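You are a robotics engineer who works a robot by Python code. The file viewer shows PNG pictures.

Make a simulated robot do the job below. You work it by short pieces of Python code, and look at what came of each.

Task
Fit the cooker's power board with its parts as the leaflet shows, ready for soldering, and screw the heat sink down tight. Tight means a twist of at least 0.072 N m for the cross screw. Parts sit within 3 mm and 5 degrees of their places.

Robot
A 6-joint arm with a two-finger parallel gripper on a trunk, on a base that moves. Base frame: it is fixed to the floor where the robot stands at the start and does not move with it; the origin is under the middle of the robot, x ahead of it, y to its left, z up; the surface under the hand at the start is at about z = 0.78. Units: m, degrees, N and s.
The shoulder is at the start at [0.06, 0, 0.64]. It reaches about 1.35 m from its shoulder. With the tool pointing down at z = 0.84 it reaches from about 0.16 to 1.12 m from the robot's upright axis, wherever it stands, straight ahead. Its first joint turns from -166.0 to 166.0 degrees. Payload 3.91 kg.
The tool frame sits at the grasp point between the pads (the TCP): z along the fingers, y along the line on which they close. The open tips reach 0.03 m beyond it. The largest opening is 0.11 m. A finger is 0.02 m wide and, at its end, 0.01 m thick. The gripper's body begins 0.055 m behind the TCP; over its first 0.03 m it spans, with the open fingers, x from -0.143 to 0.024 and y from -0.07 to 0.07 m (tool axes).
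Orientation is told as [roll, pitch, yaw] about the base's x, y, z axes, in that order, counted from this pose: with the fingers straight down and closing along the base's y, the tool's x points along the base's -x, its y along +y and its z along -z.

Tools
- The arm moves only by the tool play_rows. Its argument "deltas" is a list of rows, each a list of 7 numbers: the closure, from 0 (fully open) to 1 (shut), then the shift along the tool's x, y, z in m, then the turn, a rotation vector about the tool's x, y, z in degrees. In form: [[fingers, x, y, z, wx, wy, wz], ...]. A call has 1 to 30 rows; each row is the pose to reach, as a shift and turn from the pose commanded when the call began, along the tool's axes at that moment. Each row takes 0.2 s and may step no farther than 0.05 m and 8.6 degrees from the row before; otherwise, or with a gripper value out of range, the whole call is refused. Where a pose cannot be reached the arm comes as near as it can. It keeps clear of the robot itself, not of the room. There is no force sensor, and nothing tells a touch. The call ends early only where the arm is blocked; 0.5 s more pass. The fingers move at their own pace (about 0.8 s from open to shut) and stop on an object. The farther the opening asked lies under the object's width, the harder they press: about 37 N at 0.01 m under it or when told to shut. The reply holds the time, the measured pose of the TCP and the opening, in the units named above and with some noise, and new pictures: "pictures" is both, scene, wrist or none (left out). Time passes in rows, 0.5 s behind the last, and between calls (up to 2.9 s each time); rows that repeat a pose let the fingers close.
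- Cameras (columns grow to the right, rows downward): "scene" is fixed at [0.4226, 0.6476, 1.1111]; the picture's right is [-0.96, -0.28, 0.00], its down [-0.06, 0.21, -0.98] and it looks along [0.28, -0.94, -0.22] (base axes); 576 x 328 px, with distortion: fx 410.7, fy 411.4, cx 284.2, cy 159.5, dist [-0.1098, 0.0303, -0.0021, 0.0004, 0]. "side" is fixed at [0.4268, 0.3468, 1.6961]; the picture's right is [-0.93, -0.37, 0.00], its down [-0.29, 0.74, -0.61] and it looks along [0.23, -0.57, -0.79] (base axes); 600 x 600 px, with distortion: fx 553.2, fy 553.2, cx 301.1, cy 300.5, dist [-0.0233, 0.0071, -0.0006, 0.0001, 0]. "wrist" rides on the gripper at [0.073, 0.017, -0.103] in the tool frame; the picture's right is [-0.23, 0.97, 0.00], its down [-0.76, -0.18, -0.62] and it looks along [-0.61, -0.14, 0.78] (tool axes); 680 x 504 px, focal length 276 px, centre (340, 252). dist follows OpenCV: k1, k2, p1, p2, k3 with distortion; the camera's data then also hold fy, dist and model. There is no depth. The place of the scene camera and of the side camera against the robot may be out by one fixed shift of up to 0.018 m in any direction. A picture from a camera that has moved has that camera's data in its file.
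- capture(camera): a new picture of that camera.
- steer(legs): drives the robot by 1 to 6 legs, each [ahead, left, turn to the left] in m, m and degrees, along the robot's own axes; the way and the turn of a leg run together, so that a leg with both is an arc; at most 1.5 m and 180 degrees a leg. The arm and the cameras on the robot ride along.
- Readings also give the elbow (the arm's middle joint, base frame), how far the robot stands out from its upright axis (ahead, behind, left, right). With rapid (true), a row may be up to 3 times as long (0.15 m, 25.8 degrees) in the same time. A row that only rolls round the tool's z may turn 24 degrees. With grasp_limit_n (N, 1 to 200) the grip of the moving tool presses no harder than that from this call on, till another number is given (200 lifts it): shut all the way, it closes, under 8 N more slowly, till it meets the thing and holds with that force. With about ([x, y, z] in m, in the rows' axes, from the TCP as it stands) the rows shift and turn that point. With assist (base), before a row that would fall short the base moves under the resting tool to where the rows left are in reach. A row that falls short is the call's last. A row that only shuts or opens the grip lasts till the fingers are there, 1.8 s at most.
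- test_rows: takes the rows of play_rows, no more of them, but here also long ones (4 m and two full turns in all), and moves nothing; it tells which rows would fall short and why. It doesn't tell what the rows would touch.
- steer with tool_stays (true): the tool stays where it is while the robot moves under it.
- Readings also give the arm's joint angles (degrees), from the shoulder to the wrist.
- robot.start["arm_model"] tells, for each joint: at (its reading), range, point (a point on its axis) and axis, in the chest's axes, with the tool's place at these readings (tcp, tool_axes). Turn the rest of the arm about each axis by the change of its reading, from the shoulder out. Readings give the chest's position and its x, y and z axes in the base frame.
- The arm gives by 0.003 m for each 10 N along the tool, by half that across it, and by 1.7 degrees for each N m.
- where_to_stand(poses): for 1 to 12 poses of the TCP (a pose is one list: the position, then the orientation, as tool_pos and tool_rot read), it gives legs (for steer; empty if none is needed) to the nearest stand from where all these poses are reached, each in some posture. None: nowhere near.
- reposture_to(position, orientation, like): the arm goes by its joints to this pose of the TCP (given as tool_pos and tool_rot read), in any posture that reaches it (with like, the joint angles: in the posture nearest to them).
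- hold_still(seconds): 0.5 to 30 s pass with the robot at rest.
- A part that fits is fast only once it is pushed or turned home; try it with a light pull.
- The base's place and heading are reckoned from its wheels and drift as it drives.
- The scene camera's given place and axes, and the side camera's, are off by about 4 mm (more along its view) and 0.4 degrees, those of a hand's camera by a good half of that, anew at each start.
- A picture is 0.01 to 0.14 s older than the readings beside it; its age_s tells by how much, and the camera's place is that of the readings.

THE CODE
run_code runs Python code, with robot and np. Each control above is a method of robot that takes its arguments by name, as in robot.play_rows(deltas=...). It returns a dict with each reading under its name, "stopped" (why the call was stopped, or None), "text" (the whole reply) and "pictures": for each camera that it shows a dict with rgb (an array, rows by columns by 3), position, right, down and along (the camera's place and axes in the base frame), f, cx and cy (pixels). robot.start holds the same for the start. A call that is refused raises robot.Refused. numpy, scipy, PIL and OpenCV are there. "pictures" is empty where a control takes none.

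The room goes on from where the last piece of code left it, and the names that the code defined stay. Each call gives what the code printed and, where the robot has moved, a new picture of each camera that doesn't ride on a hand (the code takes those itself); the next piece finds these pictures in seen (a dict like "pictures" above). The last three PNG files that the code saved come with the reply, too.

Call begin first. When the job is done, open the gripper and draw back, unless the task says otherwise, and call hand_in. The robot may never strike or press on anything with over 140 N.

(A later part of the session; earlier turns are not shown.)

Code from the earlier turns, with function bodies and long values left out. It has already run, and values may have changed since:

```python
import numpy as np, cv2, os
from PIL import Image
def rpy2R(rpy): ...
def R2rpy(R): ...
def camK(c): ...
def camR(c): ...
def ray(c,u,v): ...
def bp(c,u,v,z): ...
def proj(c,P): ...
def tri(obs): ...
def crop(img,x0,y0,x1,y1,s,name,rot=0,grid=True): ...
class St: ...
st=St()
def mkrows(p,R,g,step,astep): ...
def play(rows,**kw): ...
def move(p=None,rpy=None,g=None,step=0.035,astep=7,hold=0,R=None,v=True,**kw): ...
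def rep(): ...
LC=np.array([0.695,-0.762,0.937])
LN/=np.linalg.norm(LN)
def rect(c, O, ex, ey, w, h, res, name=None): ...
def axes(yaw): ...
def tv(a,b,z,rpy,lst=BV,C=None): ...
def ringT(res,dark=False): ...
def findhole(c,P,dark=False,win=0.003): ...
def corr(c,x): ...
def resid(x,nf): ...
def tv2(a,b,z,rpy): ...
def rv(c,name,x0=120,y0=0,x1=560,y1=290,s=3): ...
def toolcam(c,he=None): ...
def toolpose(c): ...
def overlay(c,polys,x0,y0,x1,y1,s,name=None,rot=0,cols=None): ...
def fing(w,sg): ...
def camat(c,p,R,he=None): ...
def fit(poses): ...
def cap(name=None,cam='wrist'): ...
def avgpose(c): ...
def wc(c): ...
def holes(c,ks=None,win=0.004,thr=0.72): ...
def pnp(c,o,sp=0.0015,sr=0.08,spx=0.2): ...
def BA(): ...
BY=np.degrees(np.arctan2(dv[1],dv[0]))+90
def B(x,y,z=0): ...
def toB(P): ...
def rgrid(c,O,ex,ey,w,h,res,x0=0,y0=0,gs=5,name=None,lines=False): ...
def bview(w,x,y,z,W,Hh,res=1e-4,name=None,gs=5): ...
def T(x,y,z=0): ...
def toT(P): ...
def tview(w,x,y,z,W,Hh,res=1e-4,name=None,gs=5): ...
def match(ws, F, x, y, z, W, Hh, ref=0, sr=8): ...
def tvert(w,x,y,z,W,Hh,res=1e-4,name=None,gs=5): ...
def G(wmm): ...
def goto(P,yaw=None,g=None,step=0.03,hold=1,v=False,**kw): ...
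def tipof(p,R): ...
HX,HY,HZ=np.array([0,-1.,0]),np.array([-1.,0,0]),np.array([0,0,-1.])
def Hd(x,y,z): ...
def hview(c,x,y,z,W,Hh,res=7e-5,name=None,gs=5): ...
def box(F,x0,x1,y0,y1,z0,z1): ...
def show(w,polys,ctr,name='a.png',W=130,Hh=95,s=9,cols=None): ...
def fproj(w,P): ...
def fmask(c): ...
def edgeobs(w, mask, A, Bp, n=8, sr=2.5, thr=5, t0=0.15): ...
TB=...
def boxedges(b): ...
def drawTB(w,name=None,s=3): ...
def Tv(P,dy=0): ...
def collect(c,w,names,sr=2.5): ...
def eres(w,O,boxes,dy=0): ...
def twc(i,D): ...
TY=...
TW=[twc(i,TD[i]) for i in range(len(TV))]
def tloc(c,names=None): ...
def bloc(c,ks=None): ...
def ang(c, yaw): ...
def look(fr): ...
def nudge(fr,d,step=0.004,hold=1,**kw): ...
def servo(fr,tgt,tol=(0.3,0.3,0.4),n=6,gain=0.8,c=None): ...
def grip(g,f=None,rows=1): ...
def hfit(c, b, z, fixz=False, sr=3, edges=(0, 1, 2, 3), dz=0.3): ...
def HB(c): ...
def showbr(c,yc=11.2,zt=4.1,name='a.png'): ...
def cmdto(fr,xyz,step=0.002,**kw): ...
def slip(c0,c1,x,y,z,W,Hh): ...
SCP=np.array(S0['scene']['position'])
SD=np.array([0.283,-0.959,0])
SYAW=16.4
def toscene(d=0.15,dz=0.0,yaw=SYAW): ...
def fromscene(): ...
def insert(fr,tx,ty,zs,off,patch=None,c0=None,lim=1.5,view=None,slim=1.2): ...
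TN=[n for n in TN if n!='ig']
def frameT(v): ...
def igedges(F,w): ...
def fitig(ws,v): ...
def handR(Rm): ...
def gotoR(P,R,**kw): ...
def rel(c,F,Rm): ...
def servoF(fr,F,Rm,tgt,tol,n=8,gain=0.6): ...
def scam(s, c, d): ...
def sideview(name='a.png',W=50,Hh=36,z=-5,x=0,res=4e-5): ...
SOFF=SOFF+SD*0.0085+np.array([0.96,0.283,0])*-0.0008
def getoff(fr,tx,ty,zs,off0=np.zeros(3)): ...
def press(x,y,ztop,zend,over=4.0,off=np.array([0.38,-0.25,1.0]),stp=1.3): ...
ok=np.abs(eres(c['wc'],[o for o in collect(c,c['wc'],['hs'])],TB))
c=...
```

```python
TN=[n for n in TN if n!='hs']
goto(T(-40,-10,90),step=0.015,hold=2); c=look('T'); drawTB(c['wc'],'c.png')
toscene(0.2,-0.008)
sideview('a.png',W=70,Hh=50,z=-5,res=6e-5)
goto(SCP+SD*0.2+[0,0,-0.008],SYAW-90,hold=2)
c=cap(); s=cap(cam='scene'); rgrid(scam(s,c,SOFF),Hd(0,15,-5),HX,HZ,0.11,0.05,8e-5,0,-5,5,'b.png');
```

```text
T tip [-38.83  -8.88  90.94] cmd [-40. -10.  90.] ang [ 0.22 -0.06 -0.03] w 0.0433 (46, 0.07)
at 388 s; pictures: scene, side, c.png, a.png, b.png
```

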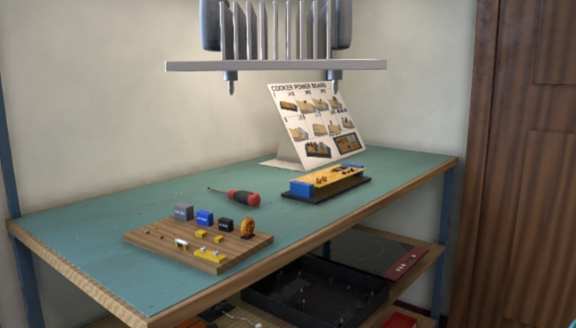

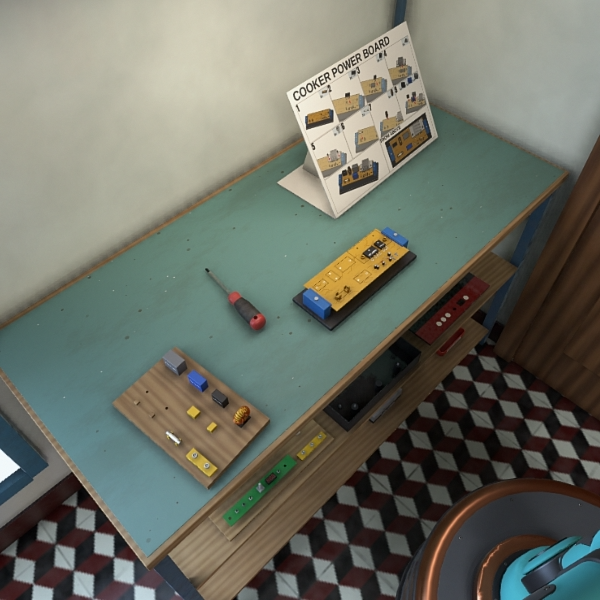

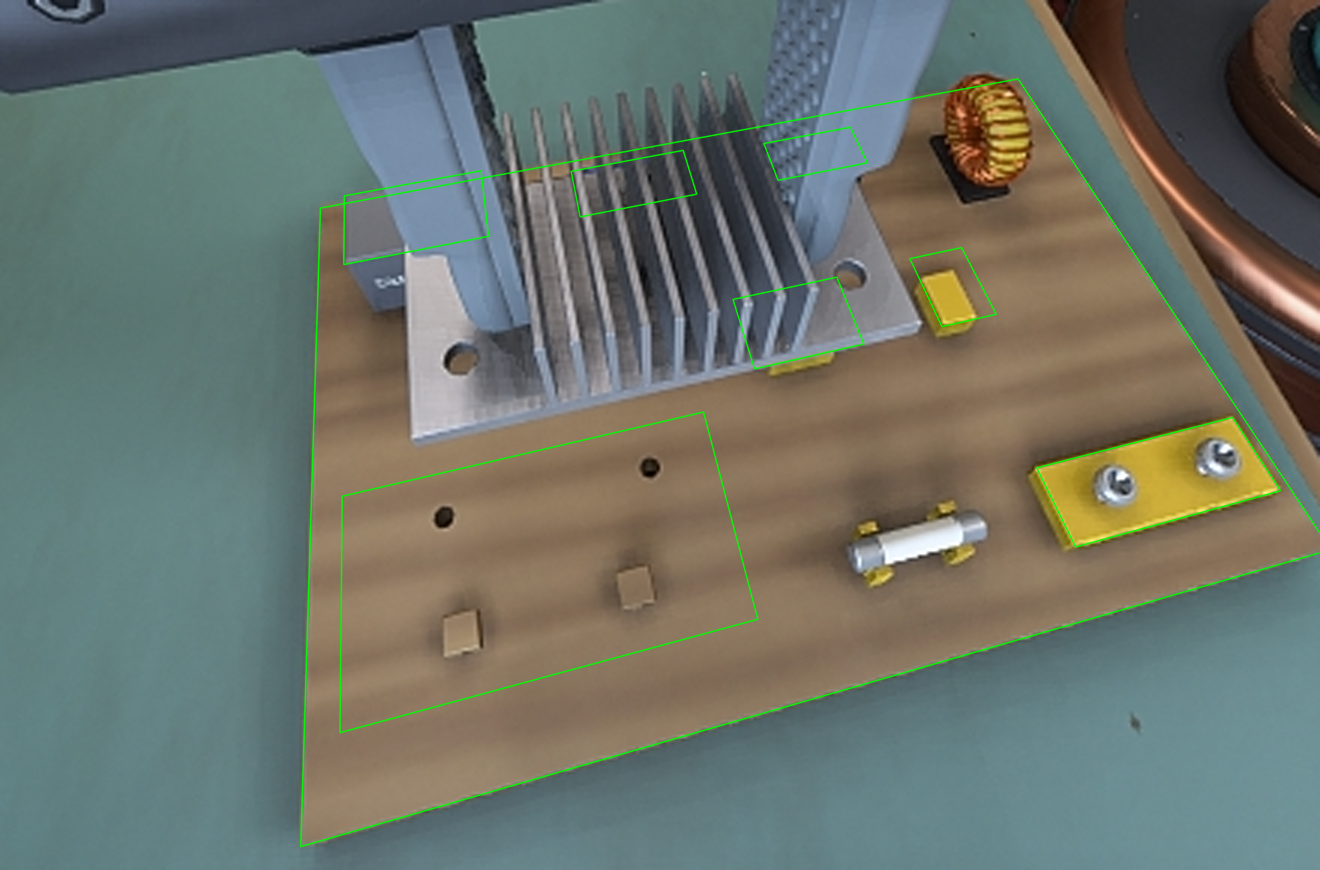

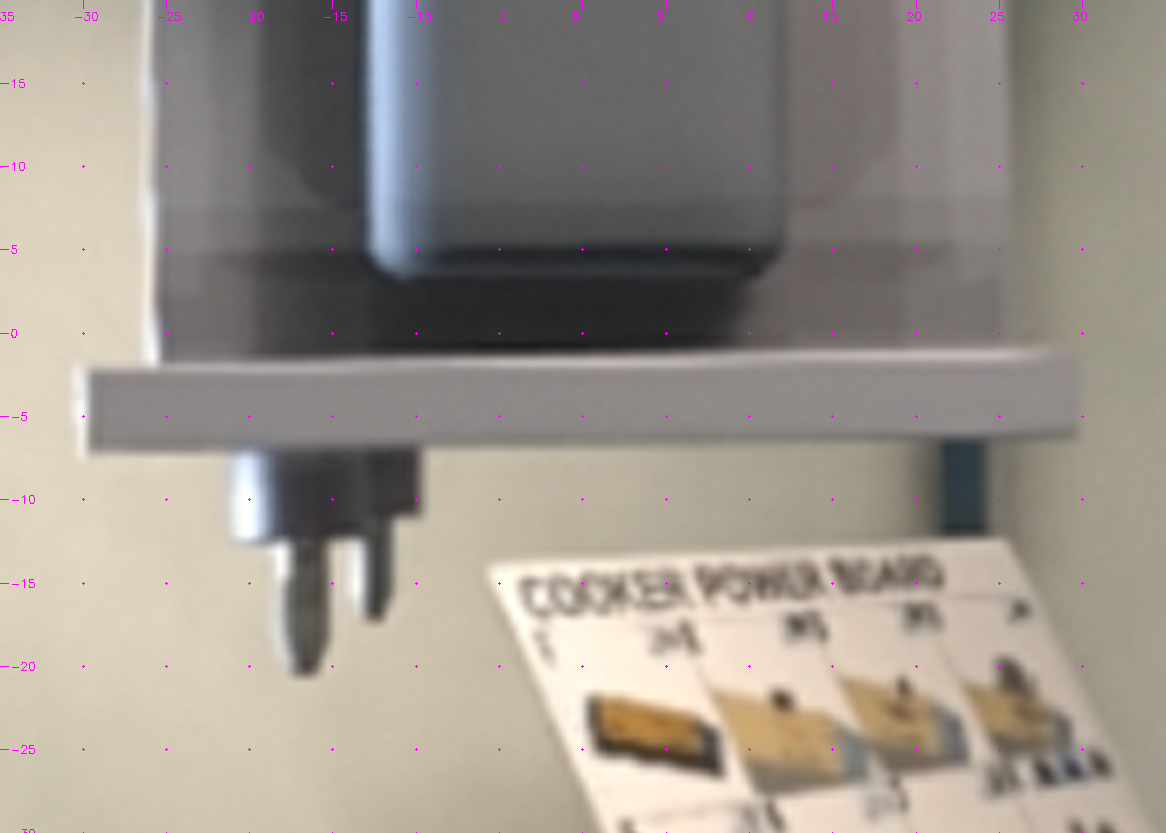

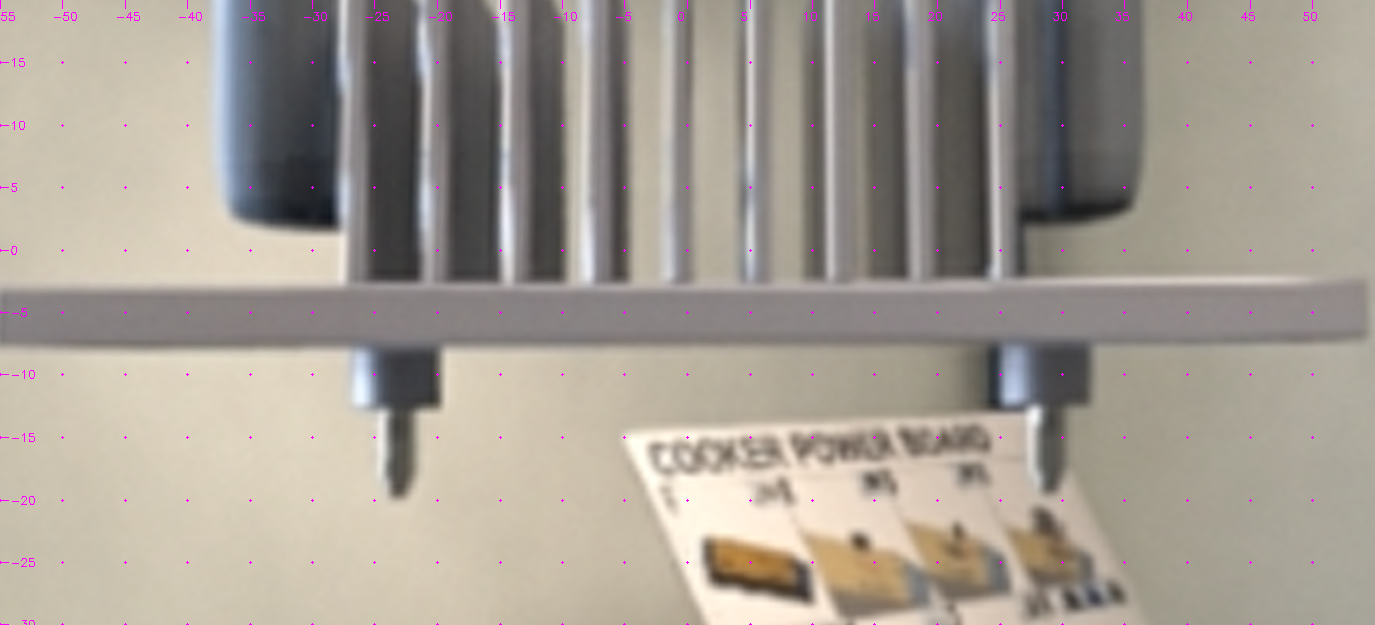

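```python
goto(SCP+SD*0.2+[0,0,-0.008],SYAW-40)
fromscene(); goto(B(73,23,130),BY,step=0.035); goto(B(73,23,50),step=0.015); goto(B(73,23,28),step=0.005)
BK=['k1','k2','c1','c2','g1','g2','b1','b2']
off,c=getoff('B',73.43,22.9,(27,26,25,24,23),(0.3,-0.3,1))
c0=c; hview(c,0,-5,-4.85,120,60,8e-5,'a.png');
```

```text
B tip [73.8  22.81 26.8 ] cmd [73.13 23.2  26.  ] ang [-0.1  -0.05 -0.02] w 0.0433 (8, np.float64(0.11))
B tip [73.12 22.42 26.45] cmd [72.76 23.29 25.2 ] ang [-0.09 -0.08 -0.  ] w 0.0433 (8, np.float64(0.1))
B tip [73.39 22.18 25.51] cmd [72.92 23.53 23.97] ang [-0.08 -0.07  0.  ] w 0.0433 (8, np.float64(0.06))
B tip [72.88 23.06 24.2 ] cmd [72.93 23.77 22.8 ] ang [-0.07 -0.11  0.01] w 0.0433 (8, np.float64(0.08))
B tip [73.18 22.83 23.17] cmd [73.07 23.73 21.75] ang [-0.07 -0.08 -0.01] w 0.0433 (8, np.float64(0.09))
off [ 0.3116 -0.8425  1.2809]
at 408 s; pictures: scene, side, a.png
```

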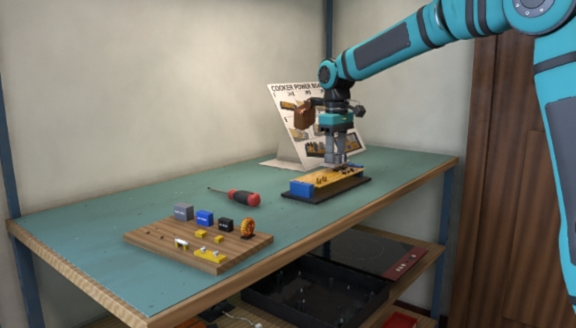

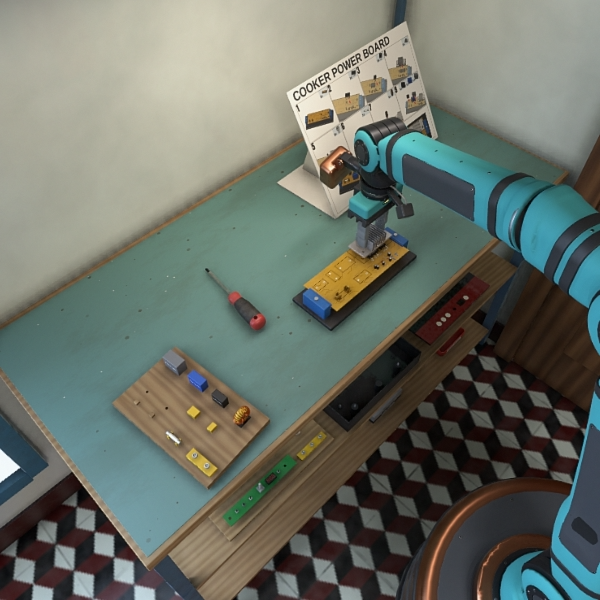

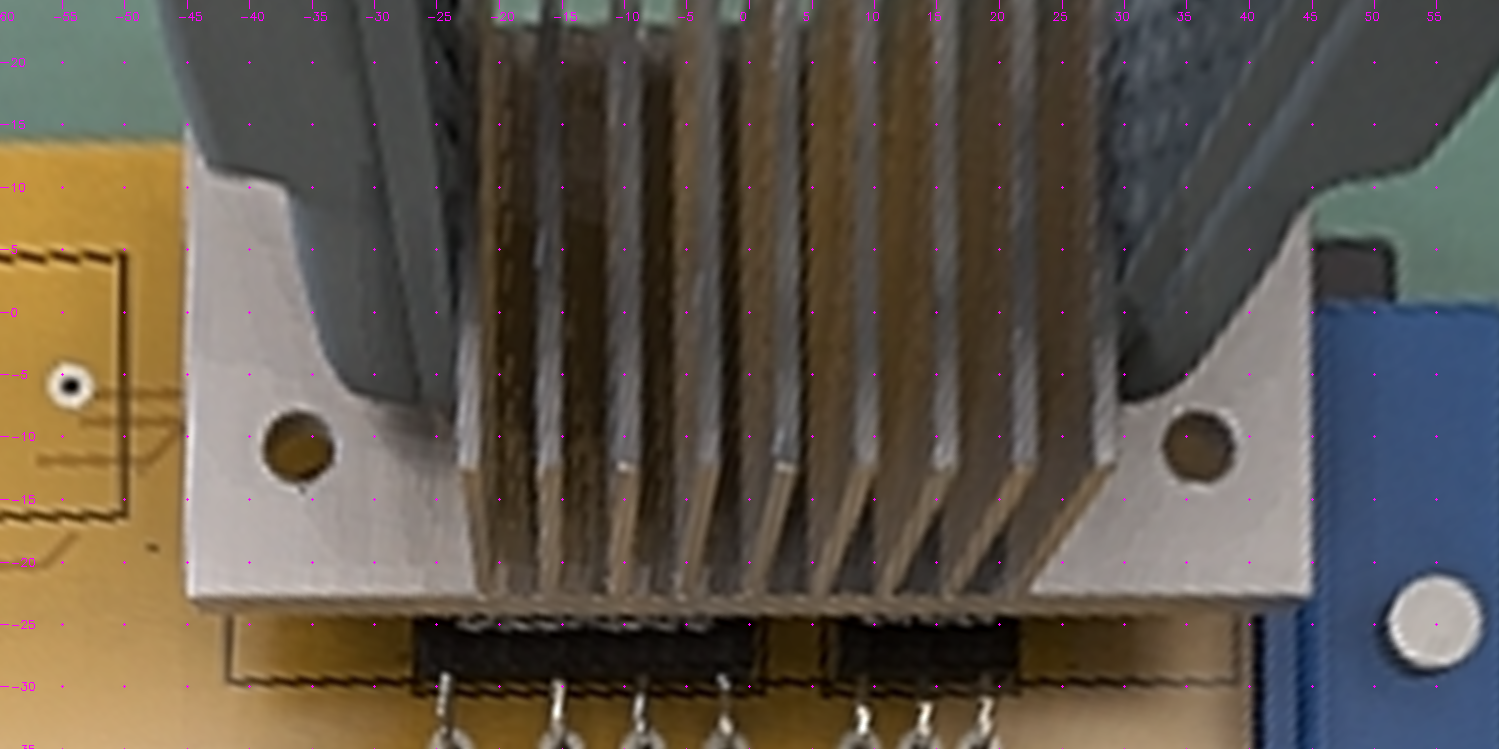

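```python
c=insert('B',73.55,22.85,(22,20.8,19.6,18.4,17.2,16,14.8,13.6),off,(-37,-13,-4.85,10,12),c0,lim=2.2,view=(73,8,9,120,26,1e-4))
```

```text
B tip [74.34 23.12 21.26] cmd [73.24 23.69 20.72] ang [-0.09 -0.08 -0.02] w 0.0433 (8, np.float64(0.1))
   slip [ 0. -0.  1.]
B tip [73.99 23.63 20.33] cmd [73.24 23.69 19.52] ang [-0.06 -0.05 -0.01] w 0.0433 (8, np.float64(0.07))
   slip [ 0. -0.  1.]
B tip [73.54 22.73 19.44] cmd [73.24 23.69 18.32] ang [-0.07 -0.05 -0.02] w 0.0433 (8, np.float64(0.04))
   slip [ 0.   -0.    0.99]
B tip [73.84 22.46 17.61] cmd [73.24 23.69 17.12] ang [-0.08 -0.07 -0.01] w 0.0433 (8, np.float64(0.08))
   slip [ 0.   -0.    0.99]
B tip [73.87 22.64 16.86] cmd [73.24 23.69 15.92] ang [-0.08 -0.06 -0.01] w 0.0433 (7, np.float64(0.07))
   slip [ 0.   -0.    0.99]
B tip [74.08 22.45 15.86] cmd [73.24 23.69 14.72] ang [-0.07  0.01  0.02] w 0.0433 (7, np.float64(0.07))
   slip [ 0.   -0.    0.99]
B tip [73.79 22.78 15.1 ] cmd [73.24 23.69 13.52] ang [-0.05 -0.07 -0.04] w 0.0433 (7, np.float64(0.08))
   slip [ 0.   -0.    0.99]
B tip [73.44 23.42 13.42] cmd [73.24 23.69 12.32] ang [-0.07 -0.07  0.02] w 0.0433 (7, np.float64(0.09))
   slip [ 0.   -0.    0.99]
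at 416 s; pictures: scene, side, a.png
```

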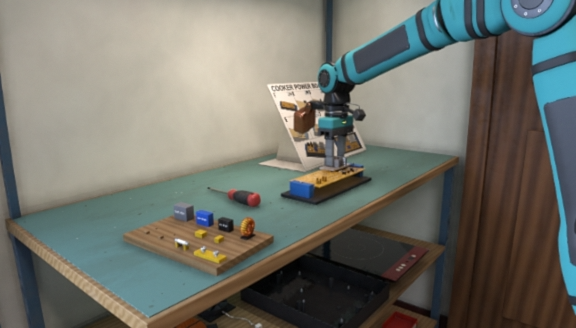

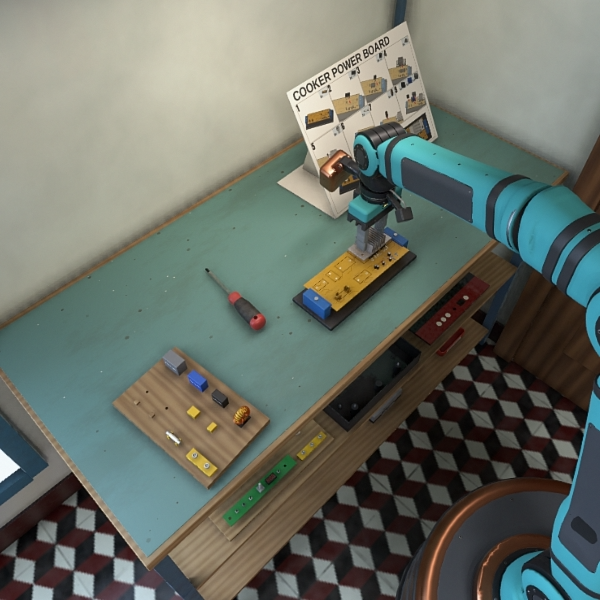

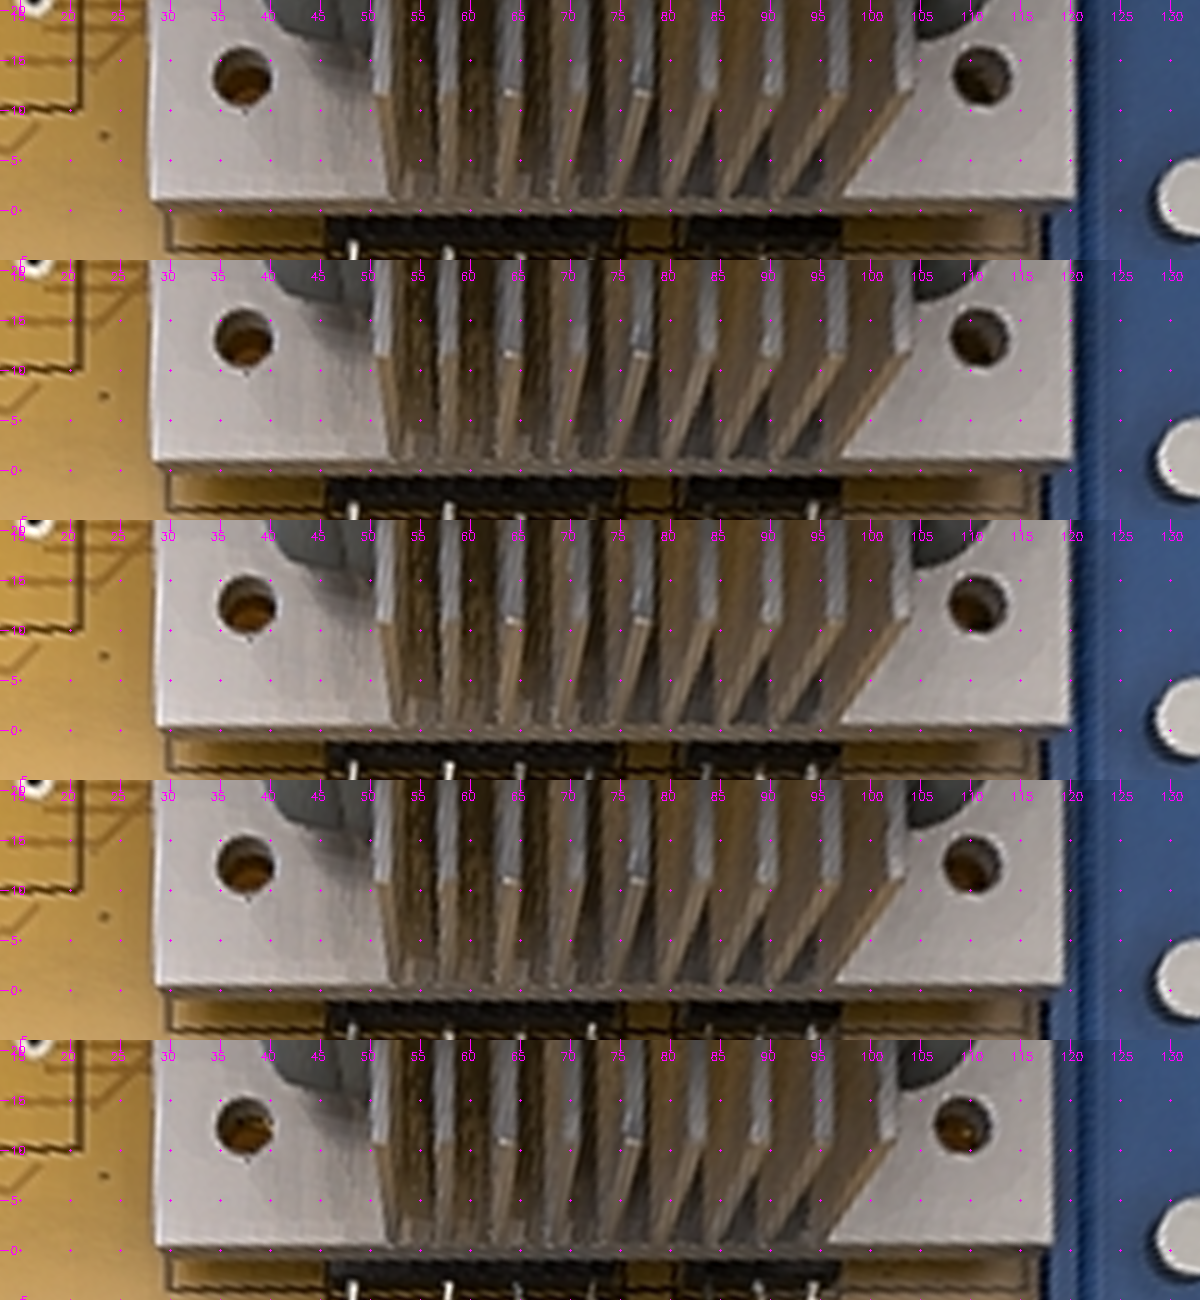

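```python
for i in range(8):
    cmdto('B',np.array([73.55,22.65,14.3+0.1*(i%2)])-off+np.array([0.15*(-1)**i,0,0])); c=look('B')
    if abs(c['tip'][0]-73.55)<0.25 and abs(c['tip'][1]-22.68)<0.25: break
nudge('B',(0,0,-2.2),step=0.003); c=look('B')
nudge('B',(0,0,-1.2),step=0.003); c=look('B')
bview(c['wc'],73,8,9,120,26,8e-5,'a.png');
```

```text
B tip [73.79 23.13 14.61] cmd [73.39 23.49 13.02] ang [-0.09 -0.07  0.03] w 0.0433 (8, np.float64(0.06))
B tip [73.77 23.13 14.56] cmd [73.09 23.49 13.12] ang [-0.09 -0.06  0.02] w 0.0433 (7, np.float64(0.04))
B tip [73.81 23.14 14.62] cmd [73.39 23.49 13.02] ang [-0.09 -0.07  0.04] w 0.0433 (6, np.float64(0.07))
B tip [73.06 22.92 14.65] cmd [73.09 23.49 13.12] ang [-0.09 -0.14 -0.04] w 0.0433 (7, np.float64(0.1))
B tip [73.2  22.62 13.81] cmd [73.39 23.49 13.02] ang [-0.06 -0.07 -0.01] w 0.0433 (7, np.float64(0.06))
B tip [73.28 22.62 13.84] cmd [73.09 23.49 13.12] ang [-0.06 -0.07 -0.01] w 0.0433 (7, np.float64(0.06))
B tip [73.29 22.62 13.89] cmd [73.39 23.49 13.02] ang [-0.06 -0.08 -0.02] w 0.0433 (7, np.float64(0.1))
B tip [73.1  23.07 13.99] cmd [73.09 23.49 13.12] ang [-0.06 -0.1  -0.04] w 0.0433 (8, np.float64(0.08))
B tip [73.13 23.02 13.3 ] cmd [73.09 23.49 10.92] ang [ 0.01 -0.06  0.03] w 0.0433 (7, np.float64(0.08))
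B tip [73.19 23.04 13.24] cmd [73.09 23.49  9.72] ang [ 0.08 -0.03  0.1 ] w 0.0433 (7, np.float64(0.06))
at 427 s; pictures: scene, side, a.png
```

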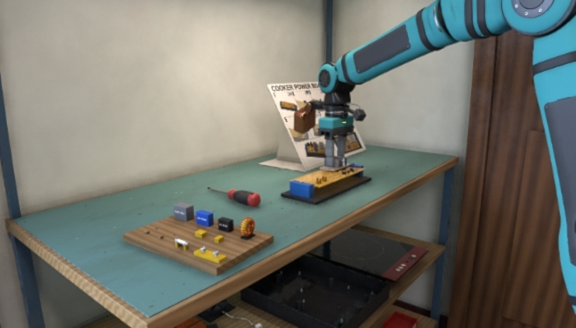

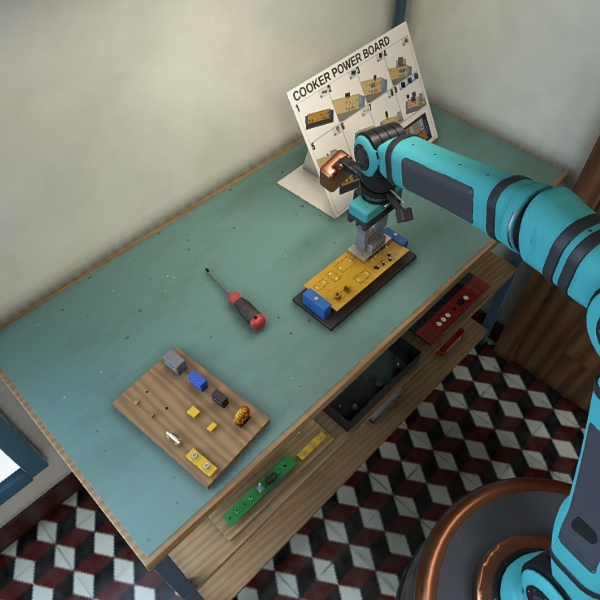

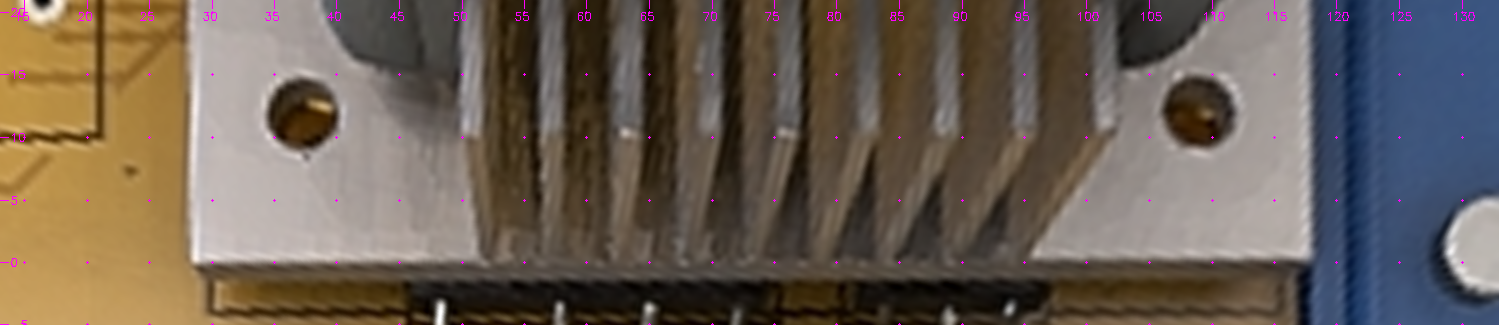

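```python
for i in range(5):
    e=np.array([73.55,22.75])-c['tip'][:2]
    if (np.abs(e)<0.22).all(): break
    cm=toB(tipof(st.p,st.R)); cm[:2]+=0.6*e
    cmdto('B',(cm[0],cm[1],13.2)); cmdto('B',(cm[0],cm[1],11.3)); c=look('B')
cm=toB(tipof(st.p,st.R)); cmdto('B',(cm[0],cm[1],12.0)); grip(G(54)); cmdto('B',(cm[0],cm[1],45),step=0.006)
ims=[]
for x,y in ((37.6,11.8),(109.5,11.8)):
    goto(B(x+14.8,y+60,55),g=0,step=0.015,hold=2); c=look('B'); ims.append(bview(c['wc'],x,y,9,24,24,4e-5))
Image.fromarray(np.hstack(ims)).save('a.png')
```

```text
B tip [73.94 22.52 13.3 ] cmd [73.3  23.32 11.3 ] ang [ 0.02 -0.08  0.03] w 0.0433 (6, np.float64(0.05))
B tip [73.11 22.83 13.14] cmd [73.07 23.46 11.3 ] ang [-0.03 -0.04  0.04] w 0.0433 (6, np.float64(0.0))
B tip [73.31 22.75 13.35] cmd [73.33 23.41 11.3 ] ang [-0.04 -0.05  0.01] w 0.0433 (7, np.float64(0.07))
B tip [73.35 22.88 13.36] cmd [73.47 23.41 11.3 ] ang [ 0.03 -0.05  0.03] w 0.0433 (7, np.float64(0.06))
width 0.0542
B tip [52.2  70.5  56.02] cmd [52.4 71.8 55. ] ang [-0.06  0.02  0.07] w 0.1098 (5, np.float64(0.03))
B tip [124.81  70.59  56.77] cmd [124.3  71.8  55. ] ang [-0.12  0.01  0.02] w 0.1098 (2, np.float64(0.1))
at 440 s; pictures: scene, side, a.png
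```

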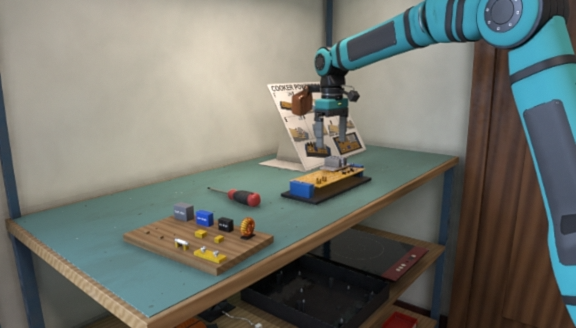

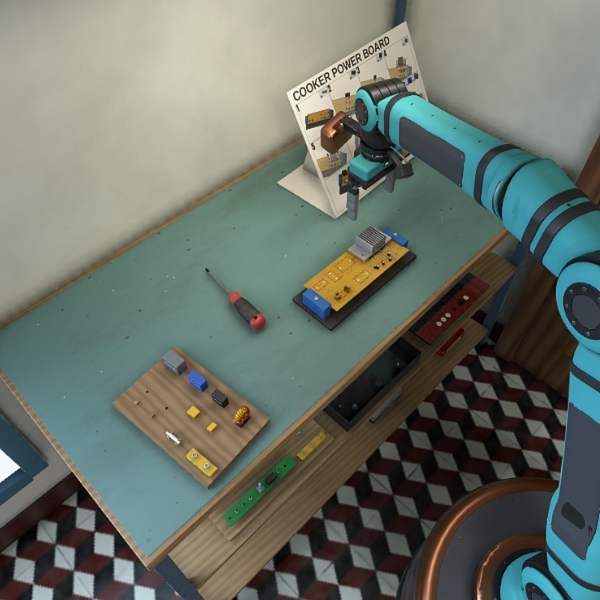

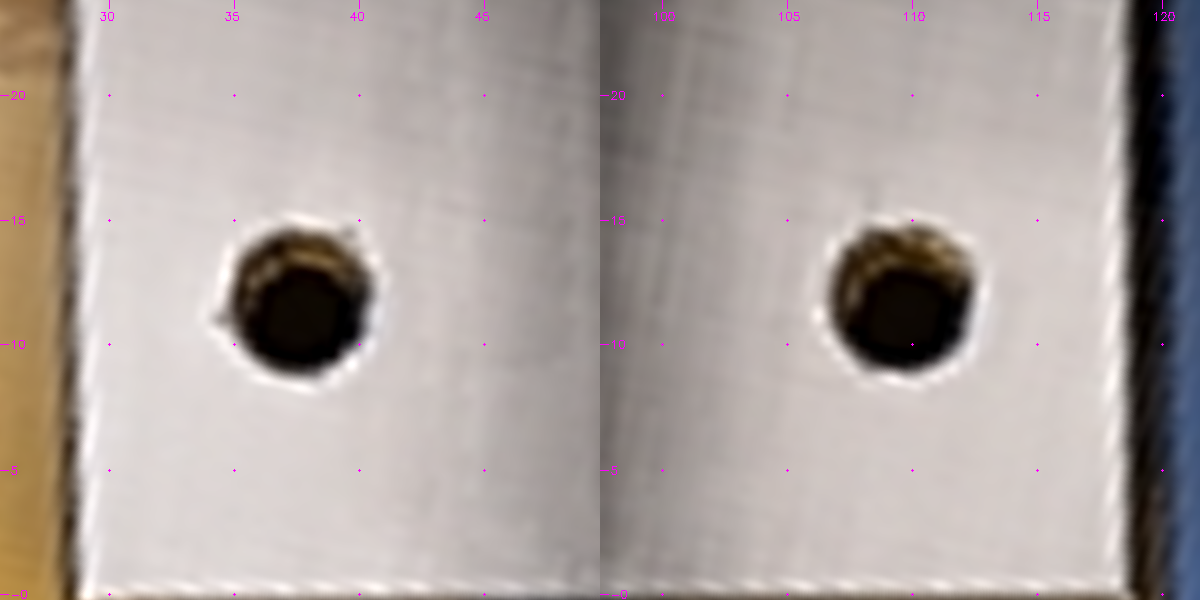

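```python
def leafclear(p,R):
    pts=[p+R@np.array([x,y,z]) for x in (-0.15,0.1) for y in (-0.07,0.07) for z in (-0.055,-0.16)]+[p+R@np.array([0,y,0.03]) for y in (-0.07,0.07)]
    return min((q-LC)@LN for q in pts)
print(leafclear(st.p,st.R))
goto(B(90,0,90),step=0.02)
goto(T(78,-50,110),TY,g=G(60),step=0.035); goto(T(78,-45,45),step=0.012,hold=2)
c=look('T'); cS=c
Image.fromarray(np.vstack([tvert(TW[5],78,-54.7,14,56,24,4e-5),tview(c['wc'],78,-54.7,19,56,20,4e-5)])).save('a.png')
```

```text
0.011001972463788416
T tip [ 79.09 -42.68  44.8 ] cmd [ 78. -45.  45.] ang [0.22 0.2  0.07] w 0.0599 (49, 0.15)
at 448 s; pictures: scene, side, a.png
```

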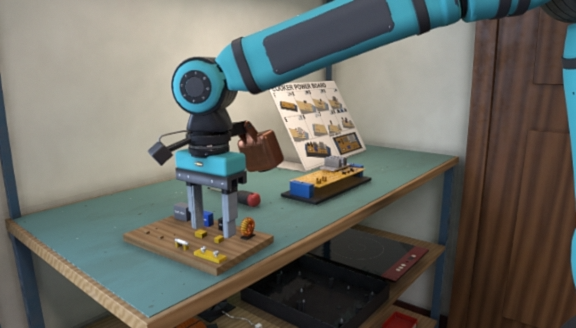

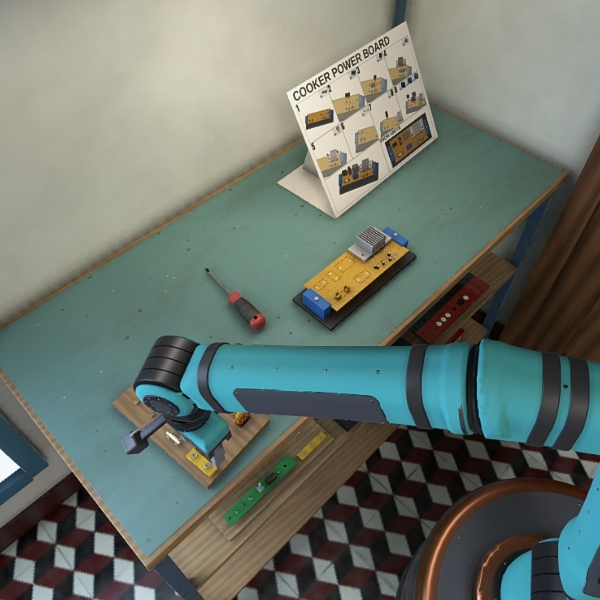

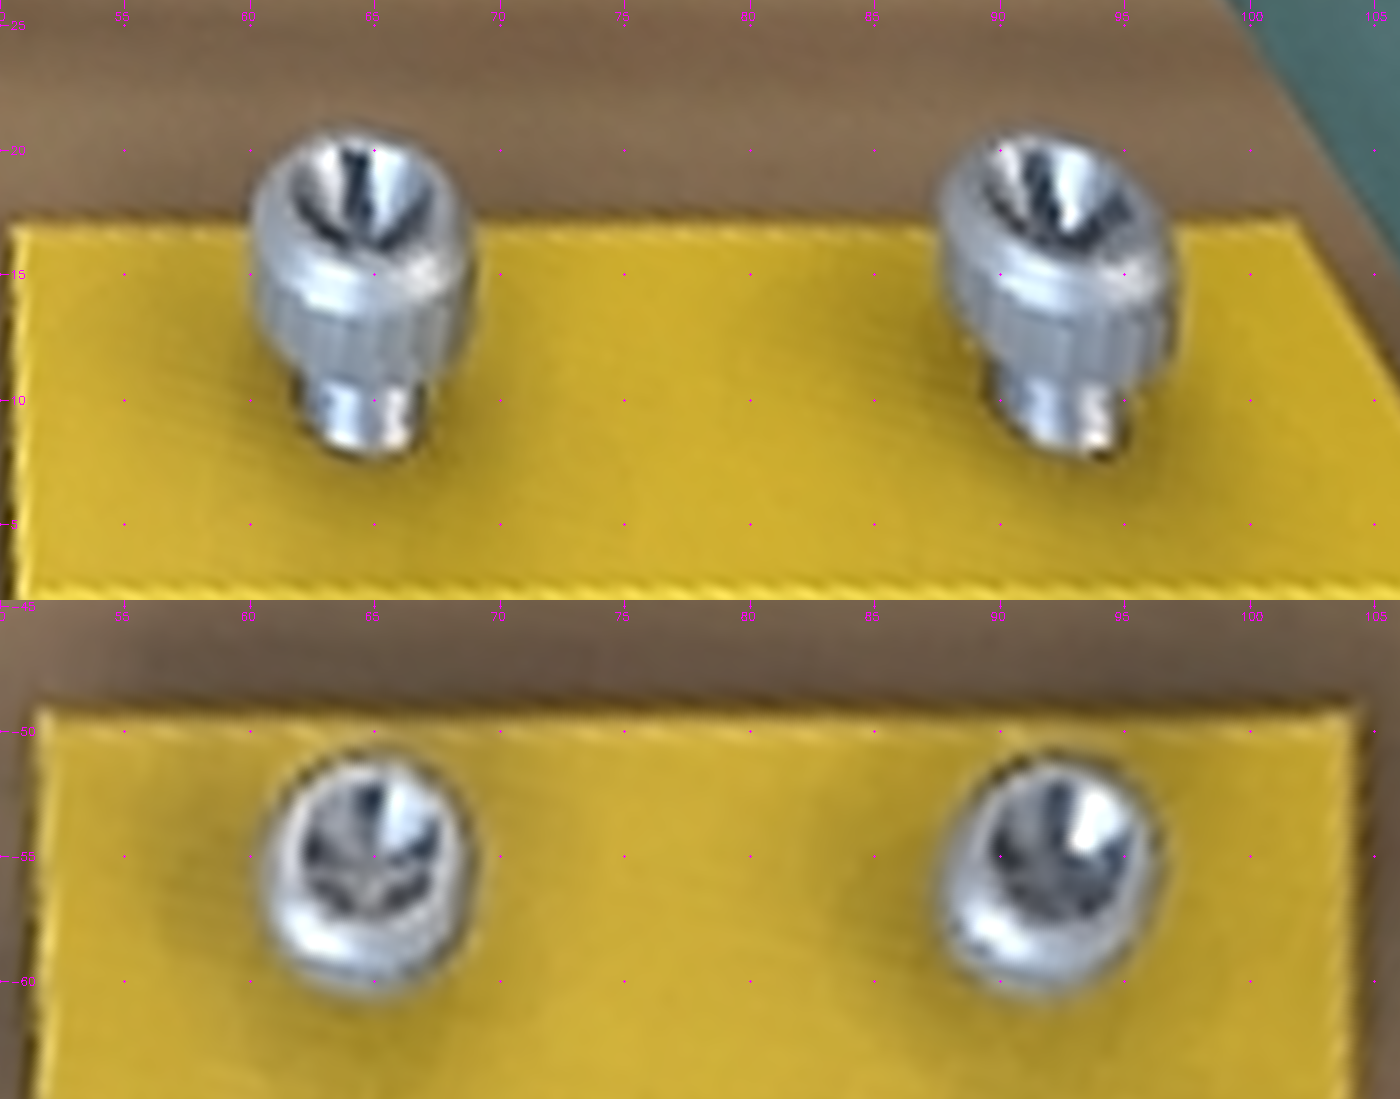

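```python
def circ(F,x,y,z,r,n=24): return [F(x+r*np.cos(a),y+r*np.sin(a),z) for a in np.linspace(0,2*np.pi,n+1)]
goto(T(63.4,-59.7,32),g=G(19),step=0.005,hold=4); goto(T(63.4,-59.7,23),step=0.003)
c=look('T')
show(c['wc'],[circ(T,64.6,-54.7,16.3,4.5),circ(T,92.5,-54.7,16.3,4.5)],T(70,-55,14),'a.png');
```

```text
T tip [ 63.48 -57.71  22.31] cmd [ 63.4 -59.7  23. ] ang [0.26 0.04 0.03] w 0.019 (17, 0.07)
at 452 s; pictures: scene, side, a.png
```

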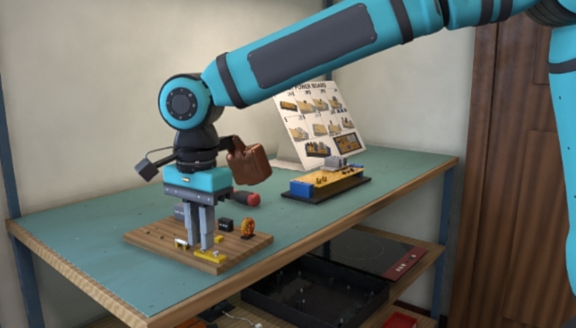

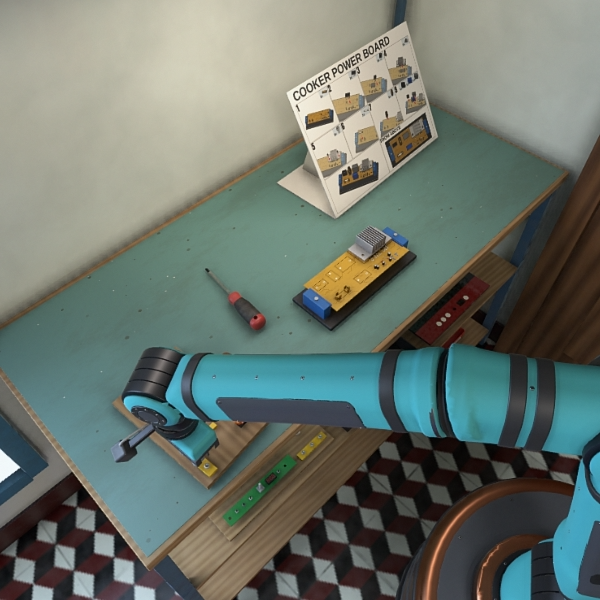

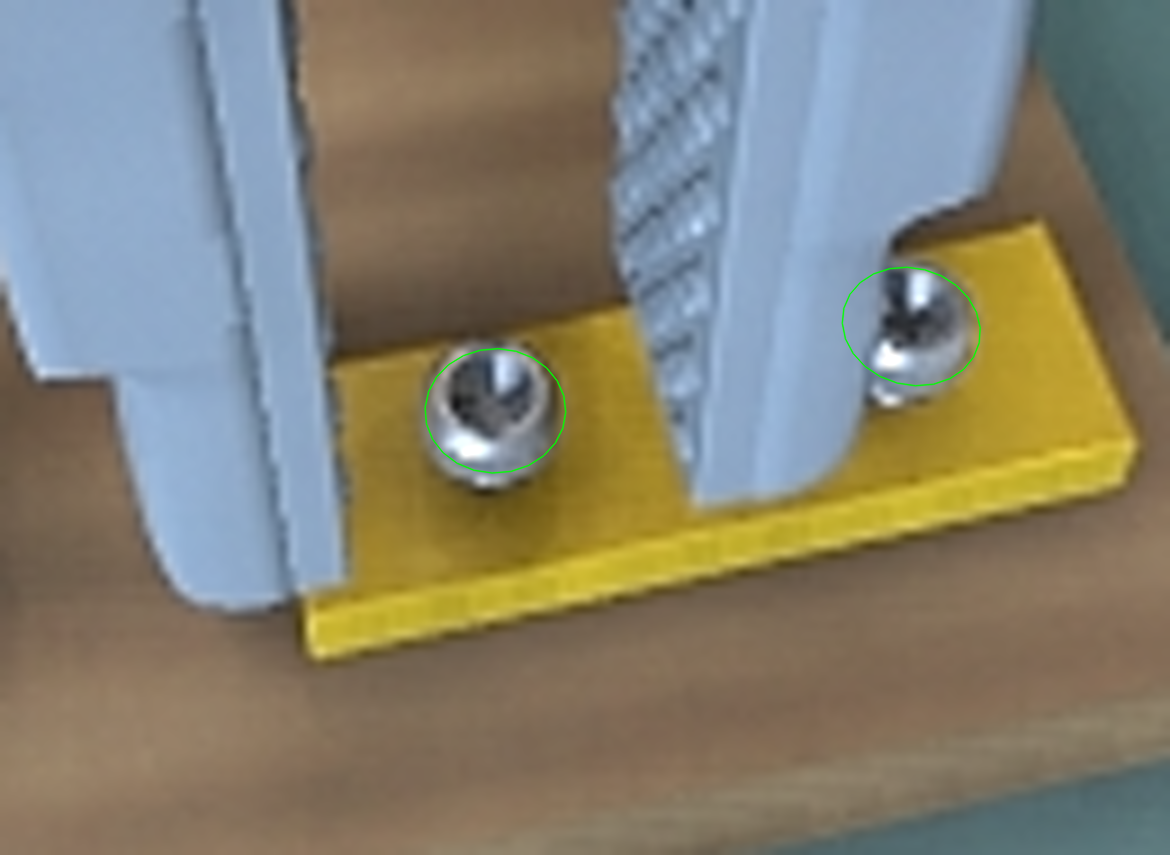

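```python
nudge('T',(0.5,-0.4,-9),step=0.002)
c=servo('T',(64.3,-58.2,13.0),tol=(0.3,0.8,0.5),gain=0.6)
cpre=c; grip(1,15); c=look('T'); zs=c['tip'][2]
nudge('T',(0,0,3),step=0.001); c1=look('T'); nudge('T',(0,0,6),step=0.0015); c2=look('T'); nudge('T',(0,0,20),step=0.005)
c3=cap(); print(c3['w'])
Image.fromarray(np.hstack([hview(x,0,2,3,24,30,6e-5) for x in (cpre,c,c1,c3)])).save('a.png')
```

```text
T tip [ 64.46 -57.65  14.07] cmd [ 63.9 -60.1  14. ] ang [0.28 0.07 0.06] w 0.019 (13, 0.06)
T tip [ 64.   -58.08  12.81] cmd [ 63.8  -60.43  13.36] ang [0.27 0.08 0.06] w 0.019 (12, 0.07)
T tip [ 63.99 -58.07  12.8 ] cmd [ 63.98 -60.5   13.47] ang [0.27 0.07 0.06] w 0.019 (12, 0.07)
T tip [ 64.   -58.29  12.81] cmd [ 64.17 -60.58  13.59] ang [0.27 0.07 0.06] w 0.019 (13, 0.07)
width 0.0081
T tip [ 64.44 -58.84  13.52] cmd [ 64.17 -60.58  13.59] ang [ 0.33 -0.05  0.07] w 0.008 (15, 0.04)
T tip [ 64.36 -59.15  16.55] cmd [ 64.17 -60.58  16.59] ang [0.33 0.01 0.08] w 0.008 (17, 0.04)
T tip [ 64.63 -59.32  22.21] cmd [ 64.17 -60.58  22.59] ang [ 0.32 -0.02  0.07] w 0.008 (18, 0.05)
0.008
at 463 s; pictures: scene, side, a.png
```

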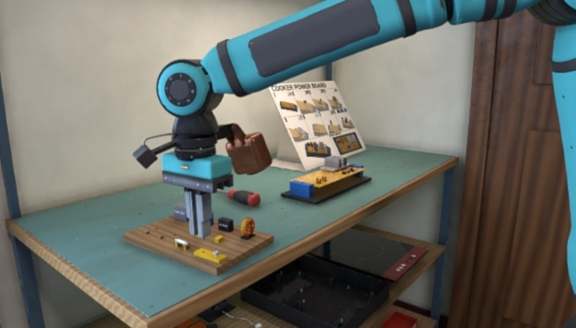

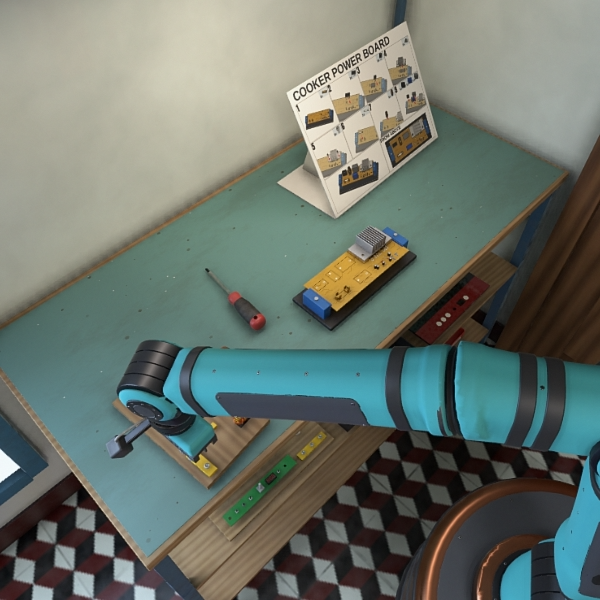

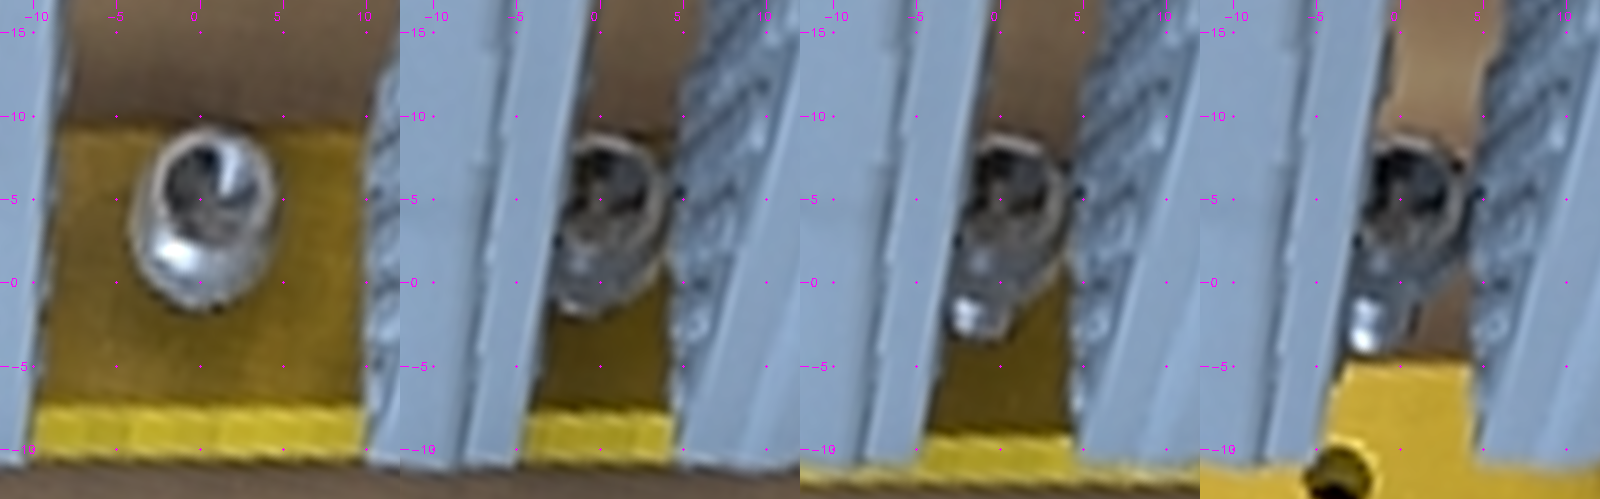

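```python
goto(T(64,-59,110),step=0.02)
toscene(0.15,-0.008)
a=sideview(None,W=36,Hh=30,z=-3,res=5e-5)
goto(SCP+SD*0.15+[0,0,-0.008],SYAW-90,hold=2)
c=cap(); s=cap(cam='scene'); b=rgrid(scam(s,c,SOFF),Hd(0,4,-3),HX,HZ,0.036,0.03,5e-5,0,-3,5,None)
Image.fromarray(np.hstack([a,b])).save('a.png')
```

```text
at 480 s; pictures: scene, side, a.png
```

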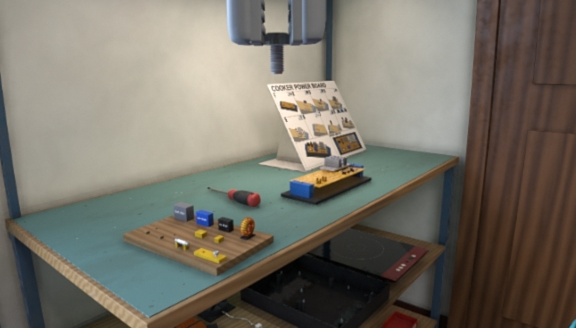

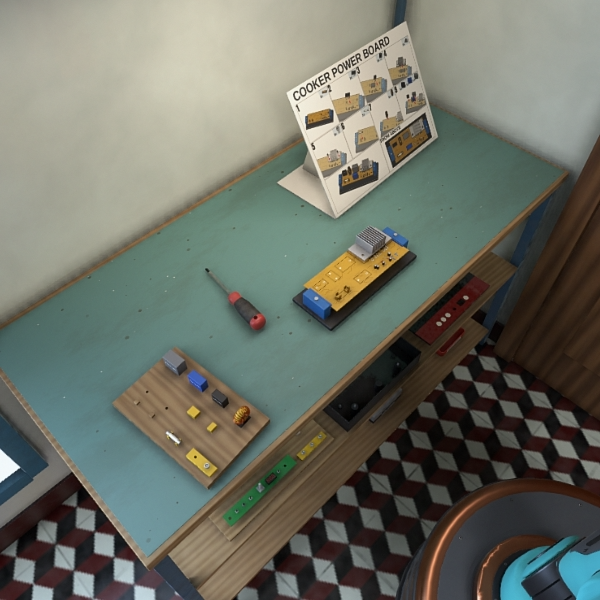

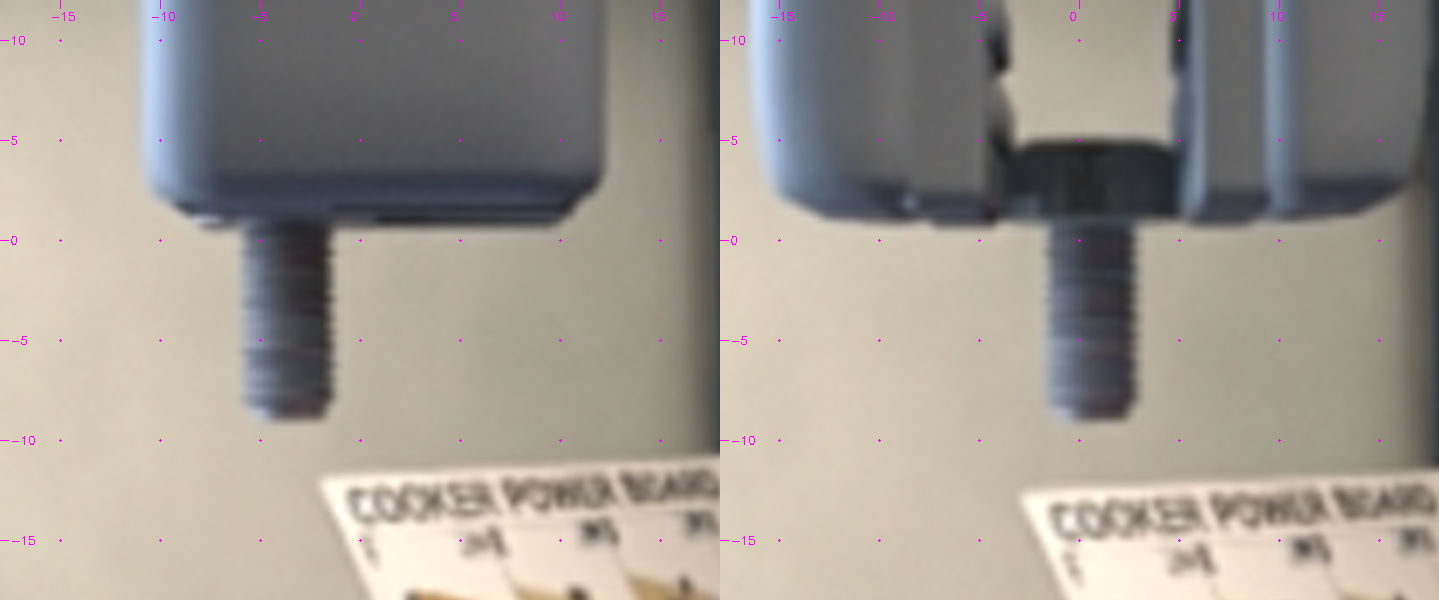

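```python
fromscene(); goto(B(30,12,130),BY-90,step=0.04); goto(B(32.9,12,50),step=0.015); goto(B(32.9,12,26),step=0.005)
BK=['k1','k2','c1','c2','g1','g2','b1','b2','r1','r2']
off,c=getoff('B',33.25,11.9,(24.5,23.5,22.5,21.5,20.5),(0.3,-0.5,1))
c0=c; show(c['wc'],[circ(B,37.6,11.8,9,2.8),circ(HB(c),0.1,4.35,-9.3,2.25)],B(37,12,12),'a.png',W=90,Hh=70,s=12,cols=[(0,255,0),(255,0,0)]);
```

```text
B tip [32.94 12.35 24.72] cmd [32.95 12.4  23.5 ] ang [-0.05  0.07  0.09] w 0.008 (6, np.float64(0.1))
B tip [33.49 11.88 23.73] cmd [33.26 11.95 22.28] ang [-0.05  0.11  0.12] w 0.008 (6, np.float64(0.08))
B tip [32.8  11.46 22.63] cmd [33.14 11.96 21.16] ang [-0.07  0.09  0.09] w 0.008 (6, np.float64(0.04))
B tip [33.84 11.85 21.18] cmd [33.3  12.11 20.12] ang [-0.06  0.1   0.1 ] w 0.008 (6, np.float64(0.1))
B tip [34.16 11.52 20.57] cmd [33.15 12.12 19.2 ] ang [-0.08  0.12  0.07] w 0.008 (6, np.float64(0.07))
off [ 0.2845 -0.2987  1.3171]
at 496 s; pictures: scene, side, a.png
```

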